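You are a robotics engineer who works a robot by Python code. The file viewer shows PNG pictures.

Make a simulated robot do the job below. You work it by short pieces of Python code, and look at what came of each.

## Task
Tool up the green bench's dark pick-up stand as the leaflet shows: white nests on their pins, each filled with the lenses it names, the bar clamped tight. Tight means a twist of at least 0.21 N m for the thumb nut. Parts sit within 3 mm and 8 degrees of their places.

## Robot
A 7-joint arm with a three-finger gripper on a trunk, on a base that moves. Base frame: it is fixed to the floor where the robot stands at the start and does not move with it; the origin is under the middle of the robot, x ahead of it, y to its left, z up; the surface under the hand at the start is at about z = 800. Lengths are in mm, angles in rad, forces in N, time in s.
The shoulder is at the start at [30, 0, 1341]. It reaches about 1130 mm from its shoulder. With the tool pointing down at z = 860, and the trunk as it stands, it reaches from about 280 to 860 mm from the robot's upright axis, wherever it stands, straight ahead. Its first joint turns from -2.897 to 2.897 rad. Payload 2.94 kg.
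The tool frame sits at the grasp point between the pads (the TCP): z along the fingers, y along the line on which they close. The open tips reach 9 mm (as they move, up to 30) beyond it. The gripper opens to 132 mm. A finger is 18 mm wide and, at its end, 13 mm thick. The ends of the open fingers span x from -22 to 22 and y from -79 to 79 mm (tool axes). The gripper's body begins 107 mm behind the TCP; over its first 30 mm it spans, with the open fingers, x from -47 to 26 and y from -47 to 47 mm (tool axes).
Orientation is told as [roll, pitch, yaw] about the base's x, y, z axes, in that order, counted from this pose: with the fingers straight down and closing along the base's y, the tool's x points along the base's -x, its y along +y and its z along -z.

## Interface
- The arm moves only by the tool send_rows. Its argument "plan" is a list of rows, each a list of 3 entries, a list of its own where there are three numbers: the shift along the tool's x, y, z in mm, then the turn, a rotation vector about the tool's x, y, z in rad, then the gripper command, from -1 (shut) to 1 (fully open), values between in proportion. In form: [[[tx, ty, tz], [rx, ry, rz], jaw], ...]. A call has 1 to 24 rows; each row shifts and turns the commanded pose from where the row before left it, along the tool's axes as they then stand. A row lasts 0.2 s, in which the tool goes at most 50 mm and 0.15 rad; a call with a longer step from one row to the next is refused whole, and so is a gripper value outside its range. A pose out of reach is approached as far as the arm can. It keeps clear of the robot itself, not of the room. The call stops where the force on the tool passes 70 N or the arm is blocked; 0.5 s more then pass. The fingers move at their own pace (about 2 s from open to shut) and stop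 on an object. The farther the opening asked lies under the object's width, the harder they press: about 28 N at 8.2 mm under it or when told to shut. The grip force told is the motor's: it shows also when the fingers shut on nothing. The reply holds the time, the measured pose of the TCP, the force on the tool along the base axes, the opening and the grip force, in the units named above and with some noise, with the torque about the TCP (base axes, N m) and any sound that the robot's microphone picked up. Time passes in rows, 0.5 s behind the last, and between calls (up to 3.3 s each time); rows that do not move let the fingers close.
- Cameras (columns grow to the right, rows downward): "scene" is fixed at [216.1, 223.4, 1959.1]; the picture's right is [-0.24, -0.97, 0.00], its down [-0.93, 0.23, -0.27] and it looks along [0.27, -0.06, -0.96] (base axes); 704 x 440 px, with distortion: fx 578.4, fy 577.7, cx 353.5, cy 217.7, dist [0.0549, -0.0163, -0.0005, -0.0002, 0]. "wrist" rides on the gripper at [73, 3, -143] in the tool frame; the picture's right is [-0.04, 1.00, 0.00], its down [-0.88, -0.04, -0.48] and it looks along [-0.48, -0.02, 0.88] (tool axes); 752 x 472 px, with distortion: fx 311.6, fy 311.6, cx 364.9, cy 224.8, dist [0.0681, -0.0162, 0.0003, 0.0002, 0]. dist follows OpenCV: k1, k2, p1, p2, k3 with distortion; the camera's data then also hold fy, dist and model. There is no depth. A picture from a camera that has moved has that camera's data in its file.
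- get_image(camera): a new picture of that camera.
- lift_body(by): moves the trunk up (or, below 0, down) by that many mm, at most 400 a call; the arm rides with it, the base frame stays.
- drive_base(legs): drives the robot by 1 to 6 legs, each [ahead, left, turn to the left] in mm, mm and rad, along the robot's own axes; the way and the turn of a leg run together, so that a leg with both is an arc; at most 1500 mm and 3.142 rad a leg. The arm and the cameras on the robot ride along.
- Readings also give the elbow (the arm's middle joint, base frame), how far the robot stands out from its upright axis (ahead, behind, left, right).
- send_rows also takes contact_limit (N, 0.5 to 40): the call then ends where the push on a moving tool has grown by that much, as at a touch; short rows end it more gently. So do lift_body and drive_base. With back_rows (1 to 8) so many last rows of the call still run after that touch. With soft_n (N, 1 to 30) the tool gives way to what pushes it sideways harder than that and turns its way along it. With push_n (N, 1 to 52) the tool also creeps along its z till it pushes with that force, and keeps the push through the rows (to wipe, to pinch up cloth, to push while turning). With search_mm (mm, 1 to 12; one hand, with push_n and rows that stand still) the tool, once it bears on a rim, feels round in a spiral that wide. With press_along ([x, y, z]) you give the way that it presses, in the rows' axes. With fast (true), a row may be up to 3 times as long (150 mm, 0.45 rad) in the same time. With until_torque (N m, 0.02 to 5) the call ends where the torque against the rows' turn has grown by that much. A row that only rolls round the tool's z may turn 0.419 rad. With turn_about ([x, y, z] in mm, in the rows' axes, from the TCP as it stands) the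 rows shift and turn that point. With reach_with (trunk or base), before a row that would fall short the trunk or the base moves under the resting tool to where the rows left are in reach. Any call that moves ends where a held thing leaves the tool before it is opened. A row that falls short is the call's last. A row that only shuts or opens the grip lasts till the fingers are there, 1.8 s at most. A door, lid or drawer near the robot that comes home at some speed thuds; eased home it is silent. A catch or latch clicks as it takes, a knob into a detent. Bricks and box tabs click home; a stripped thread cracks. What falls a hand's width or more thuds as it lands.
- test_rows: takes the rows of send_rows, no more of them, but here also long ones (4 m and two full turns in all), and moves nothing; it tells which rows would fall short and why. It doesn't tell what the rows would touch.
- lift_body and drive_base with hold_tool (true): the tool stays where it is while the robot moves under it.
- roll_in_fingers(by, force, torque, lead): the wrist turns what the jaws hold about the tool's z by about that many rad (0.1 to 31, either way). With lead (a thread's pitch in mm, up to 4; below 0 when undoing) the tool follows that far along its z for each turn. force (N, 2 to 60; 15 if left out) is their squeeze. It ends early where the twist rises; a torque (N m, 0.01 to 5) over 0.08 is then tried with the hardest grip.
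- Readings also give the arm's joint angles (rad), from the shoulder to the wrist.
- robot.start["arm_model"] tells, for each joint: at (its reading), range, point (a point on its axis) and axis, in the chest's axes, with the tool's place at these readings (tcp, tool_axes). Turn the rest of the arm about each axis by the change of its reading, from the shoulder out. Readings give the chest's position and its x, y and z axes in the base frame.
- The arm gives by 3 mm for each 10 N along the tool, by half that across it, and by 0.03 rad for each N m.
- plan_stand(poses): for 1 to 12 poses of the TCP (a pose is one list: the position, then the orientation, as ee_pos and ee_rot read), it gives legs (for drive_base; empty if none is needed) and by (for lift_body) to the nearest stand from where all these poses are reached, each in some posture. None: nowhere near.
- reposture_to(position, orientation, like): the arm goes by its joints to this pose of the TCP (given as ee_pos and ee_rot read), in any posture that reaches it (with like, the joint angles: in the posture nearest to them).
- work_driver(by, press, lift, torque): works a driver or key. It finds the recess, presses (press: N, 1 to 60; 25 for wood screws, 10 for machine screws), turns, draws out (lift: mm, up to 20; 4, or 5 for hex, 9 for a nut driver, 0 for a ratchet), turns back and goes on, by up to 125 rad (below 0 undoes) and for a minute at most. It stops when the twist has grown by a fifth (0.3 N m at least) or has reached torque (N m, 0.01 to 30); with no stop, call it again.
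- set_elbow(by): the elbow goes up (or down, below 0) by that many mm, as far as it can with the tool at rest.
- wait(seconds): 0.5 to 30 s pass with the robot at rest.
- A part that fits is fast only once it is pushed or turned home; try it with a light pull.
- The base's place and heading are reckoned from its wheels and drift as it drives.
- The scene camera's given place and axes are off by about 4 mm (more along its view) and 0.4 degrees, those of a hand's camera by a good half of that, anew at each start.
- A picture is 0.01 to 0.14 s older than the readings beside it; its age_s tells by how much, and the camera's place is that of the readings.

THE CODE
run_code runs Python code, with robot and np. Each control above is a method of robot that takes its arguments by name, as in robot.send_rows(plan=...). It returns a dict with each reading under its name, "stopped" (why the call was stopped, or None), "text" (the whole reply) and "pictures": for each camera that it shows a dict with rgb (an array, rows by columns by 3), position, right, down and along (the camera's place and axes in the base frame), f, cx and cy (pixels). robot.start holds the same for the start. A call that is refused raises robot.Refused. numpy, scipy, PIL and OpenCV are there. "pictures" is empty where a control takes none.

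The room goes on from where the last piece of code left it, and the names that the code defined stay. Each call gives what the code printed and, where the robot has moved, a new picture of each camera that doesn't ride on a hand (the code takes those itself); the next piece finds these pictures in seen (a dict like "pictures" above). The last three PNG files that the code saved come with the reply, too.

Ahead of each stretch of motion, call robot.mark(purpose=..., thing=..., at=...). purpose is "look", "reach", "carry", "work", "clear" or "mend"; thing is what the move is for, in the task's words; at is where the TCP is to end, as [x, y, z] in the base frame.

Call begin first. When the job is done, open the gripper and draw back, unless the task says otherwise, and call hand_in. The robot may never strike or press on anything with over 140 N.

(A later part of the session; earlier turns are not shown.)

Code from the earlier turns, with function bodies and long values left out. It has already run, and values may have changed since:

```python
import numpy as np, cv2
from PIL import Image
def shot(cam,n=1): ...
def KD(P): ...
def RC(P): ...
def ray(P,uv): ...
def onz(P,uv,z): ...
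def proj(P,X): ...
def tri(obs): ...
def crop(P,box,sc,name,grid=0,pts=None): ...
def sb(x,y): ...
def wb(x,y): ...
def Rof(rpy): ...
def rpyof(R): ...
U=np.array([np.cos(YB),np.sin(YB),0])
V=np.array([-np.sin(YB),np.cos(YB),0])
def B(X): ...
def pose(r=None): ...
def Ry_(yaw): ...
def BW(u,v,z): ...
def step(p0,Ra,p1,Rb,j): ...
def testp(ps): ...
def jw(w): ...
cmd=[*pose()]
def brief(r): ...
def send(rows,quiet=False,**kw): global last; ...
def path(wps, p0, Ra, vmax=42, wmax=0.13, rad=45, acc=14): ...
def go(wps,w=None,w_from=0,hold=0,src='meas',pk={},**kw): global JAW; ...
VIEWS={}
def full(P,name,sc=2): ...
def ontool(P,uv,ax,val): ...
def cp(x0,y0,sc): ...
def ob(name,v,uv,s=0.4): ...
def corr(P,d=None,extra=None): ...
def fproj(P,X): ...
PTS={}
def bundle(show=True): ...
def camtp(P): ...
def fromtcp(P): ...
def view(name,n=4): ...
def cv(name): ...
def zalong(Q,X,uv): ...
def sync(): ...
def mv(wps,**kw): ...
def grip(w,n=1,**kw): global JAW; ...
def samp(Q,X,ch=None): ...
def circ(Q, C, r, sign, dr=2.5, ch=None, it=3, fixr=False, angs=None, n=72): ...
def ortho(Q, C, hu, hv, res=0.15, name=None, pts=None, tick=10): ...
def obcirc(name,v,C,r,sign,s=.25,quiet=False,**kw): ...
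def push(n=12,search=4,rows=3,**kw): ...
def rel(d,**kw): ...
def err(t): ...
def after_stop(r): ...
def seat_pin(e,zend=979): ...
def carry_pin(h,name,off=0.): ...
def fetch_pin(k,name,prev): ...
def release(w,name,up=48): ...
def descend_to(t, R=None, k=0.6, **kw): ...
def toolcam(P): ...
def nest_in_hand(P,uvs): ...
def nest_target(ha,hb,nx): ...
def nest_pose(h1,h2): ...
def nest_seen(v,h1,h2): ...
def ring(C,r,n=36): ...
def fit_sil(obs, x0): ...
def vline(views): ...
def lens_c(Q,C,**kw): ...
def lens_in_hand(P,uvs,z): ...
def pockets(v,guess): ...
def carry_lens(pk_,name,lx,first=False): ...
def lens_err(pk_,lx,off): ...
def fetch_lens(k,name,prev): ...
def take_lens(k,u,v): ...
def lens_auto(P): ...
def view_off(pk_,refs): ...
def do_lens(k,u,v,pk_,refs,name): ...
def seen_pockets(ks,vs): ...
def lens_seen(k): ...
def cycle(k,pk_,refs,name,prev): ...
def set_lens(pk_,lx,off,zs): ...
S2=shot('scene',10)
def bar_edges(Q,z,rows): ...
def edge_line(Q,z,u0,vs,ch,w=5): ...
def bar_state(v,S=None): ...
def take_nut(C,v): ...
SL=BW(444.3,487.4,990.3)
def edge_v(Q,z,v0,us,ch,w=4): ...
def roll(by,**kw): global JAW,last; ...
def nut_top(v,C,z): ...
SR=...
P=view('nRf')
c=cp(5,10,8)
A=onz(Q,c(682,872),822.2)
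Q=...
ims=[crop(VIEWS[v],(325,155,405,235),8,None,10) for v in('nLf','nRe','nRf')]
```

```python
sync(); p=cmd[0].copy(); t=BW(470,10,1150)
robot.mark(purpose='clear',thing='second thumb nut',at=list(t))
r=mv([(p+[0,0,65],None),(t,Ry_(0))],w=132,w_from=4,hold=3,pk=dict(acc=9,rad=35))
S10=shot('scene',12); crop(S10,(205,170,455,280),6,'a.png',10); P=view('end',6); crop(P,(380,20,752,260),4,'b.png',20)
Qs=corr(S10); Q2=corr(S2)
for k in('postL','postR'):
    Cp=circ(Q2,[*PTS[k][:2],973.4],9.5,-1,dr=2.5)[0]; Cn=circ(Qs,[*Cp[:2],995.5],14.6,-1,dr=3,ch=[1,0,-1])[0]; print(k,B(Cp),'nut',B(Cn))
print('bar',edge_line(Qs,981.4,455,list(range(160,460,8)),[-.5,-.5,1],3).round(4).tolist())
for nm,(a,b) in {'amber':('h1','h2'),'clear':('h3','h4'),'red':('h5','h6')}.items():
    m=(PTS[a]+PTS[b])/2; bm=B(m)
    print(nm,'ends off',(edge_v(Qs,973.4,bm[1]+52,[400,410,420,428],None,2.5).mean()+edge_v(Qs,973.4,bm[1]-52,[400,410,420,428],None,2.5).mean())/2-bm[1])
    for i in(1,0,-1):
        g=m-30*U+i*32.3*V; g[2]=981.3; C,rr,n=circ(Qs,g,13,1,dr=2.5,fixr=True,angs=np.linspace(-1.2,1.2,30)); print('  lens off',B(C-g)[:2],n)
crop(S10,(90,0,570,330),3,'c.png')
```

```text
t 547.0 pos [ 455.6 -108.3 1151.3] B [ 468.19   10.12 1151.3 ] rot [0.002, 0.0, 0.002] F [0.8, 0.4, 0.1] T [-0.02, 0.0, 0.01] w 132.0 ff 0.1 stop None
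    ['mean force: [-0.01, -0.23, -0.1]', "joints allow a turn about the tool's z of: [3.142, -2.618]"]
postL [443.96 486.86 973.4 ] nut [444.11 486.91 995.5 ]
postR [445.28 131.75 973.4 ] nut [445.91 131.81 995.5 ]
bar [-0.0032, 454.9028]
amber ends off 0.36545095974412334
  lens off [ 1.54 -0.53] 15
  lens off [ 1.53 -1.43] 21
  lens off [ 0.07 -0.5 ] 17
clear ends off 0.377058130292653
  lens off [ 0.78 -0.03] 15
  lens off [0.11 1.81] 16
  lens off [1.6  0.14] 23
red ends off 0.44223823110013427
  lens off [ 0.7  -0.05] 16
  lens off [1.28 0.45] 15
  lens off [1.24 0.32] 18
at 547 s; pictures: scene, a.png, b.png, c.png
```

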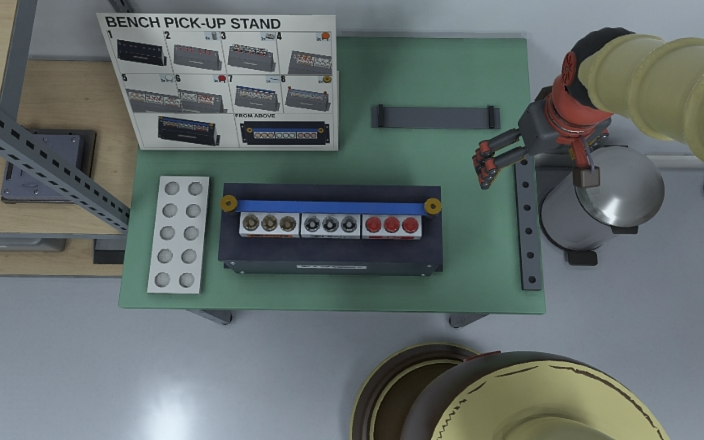

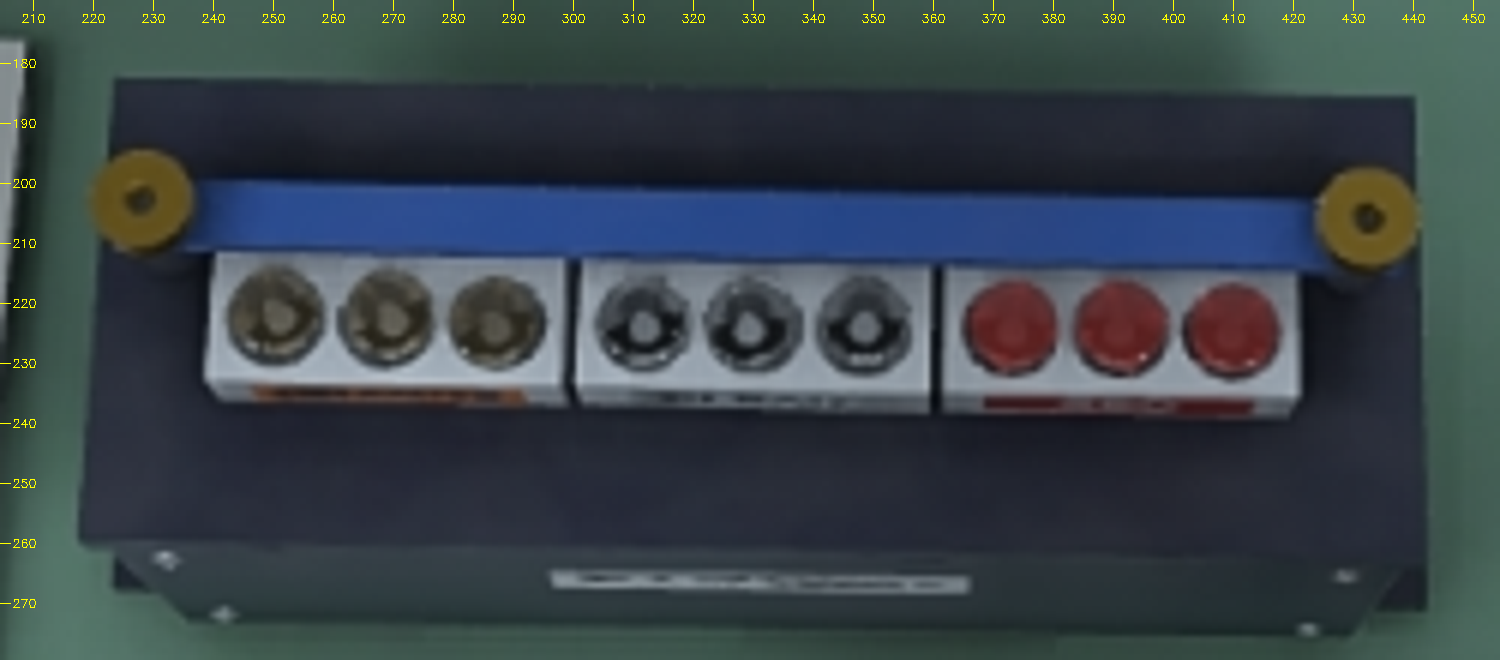

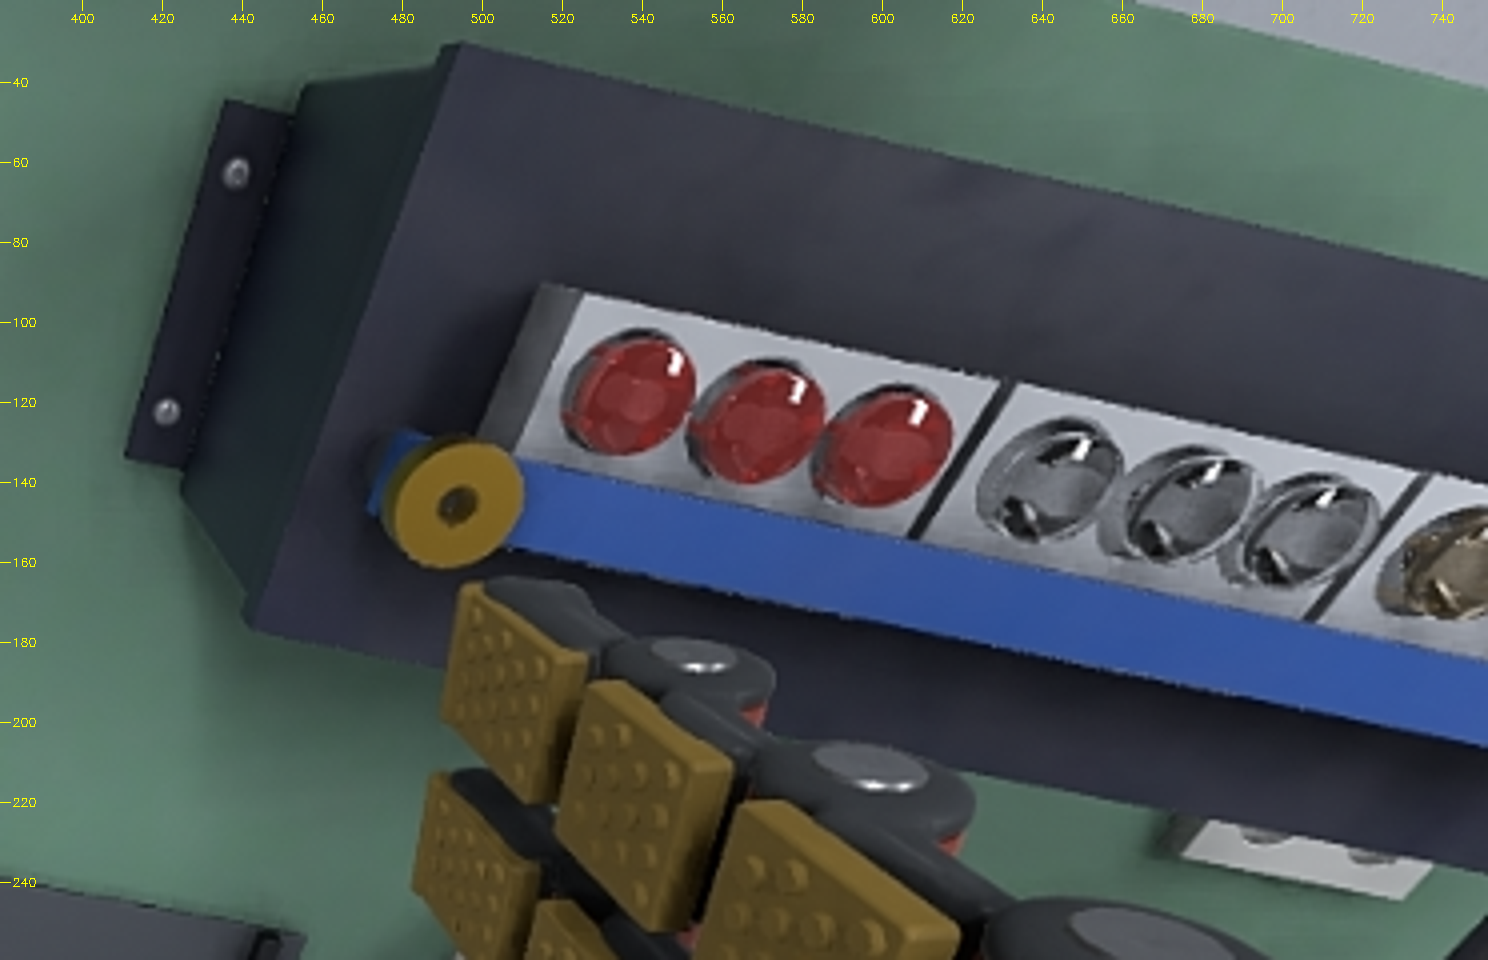

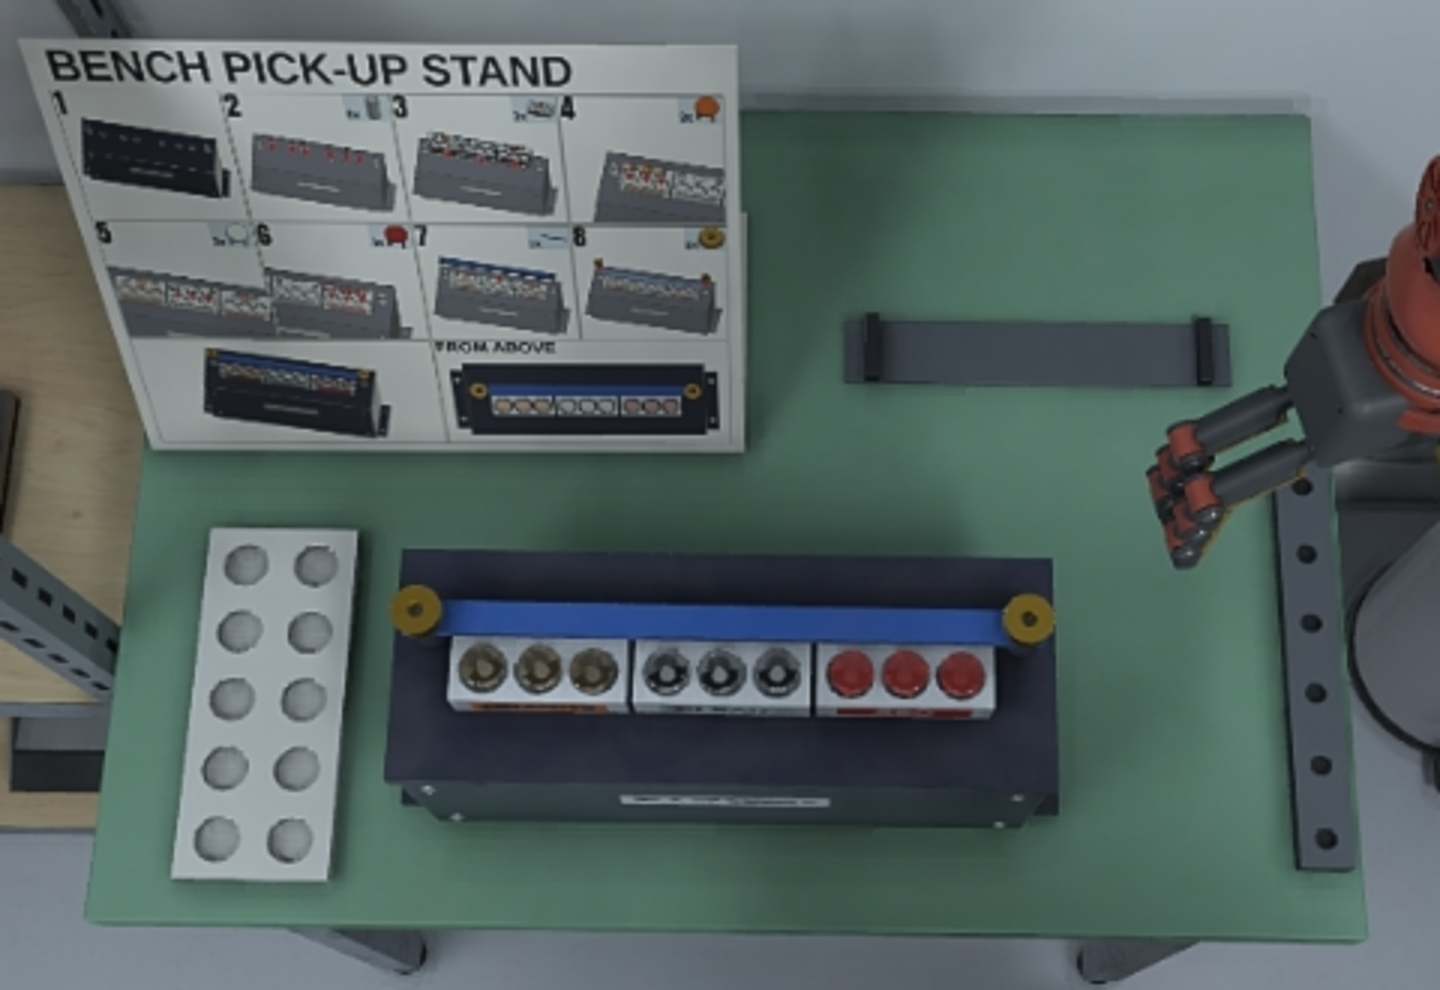

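Request:
hand_in()

```text
Handed in.
```

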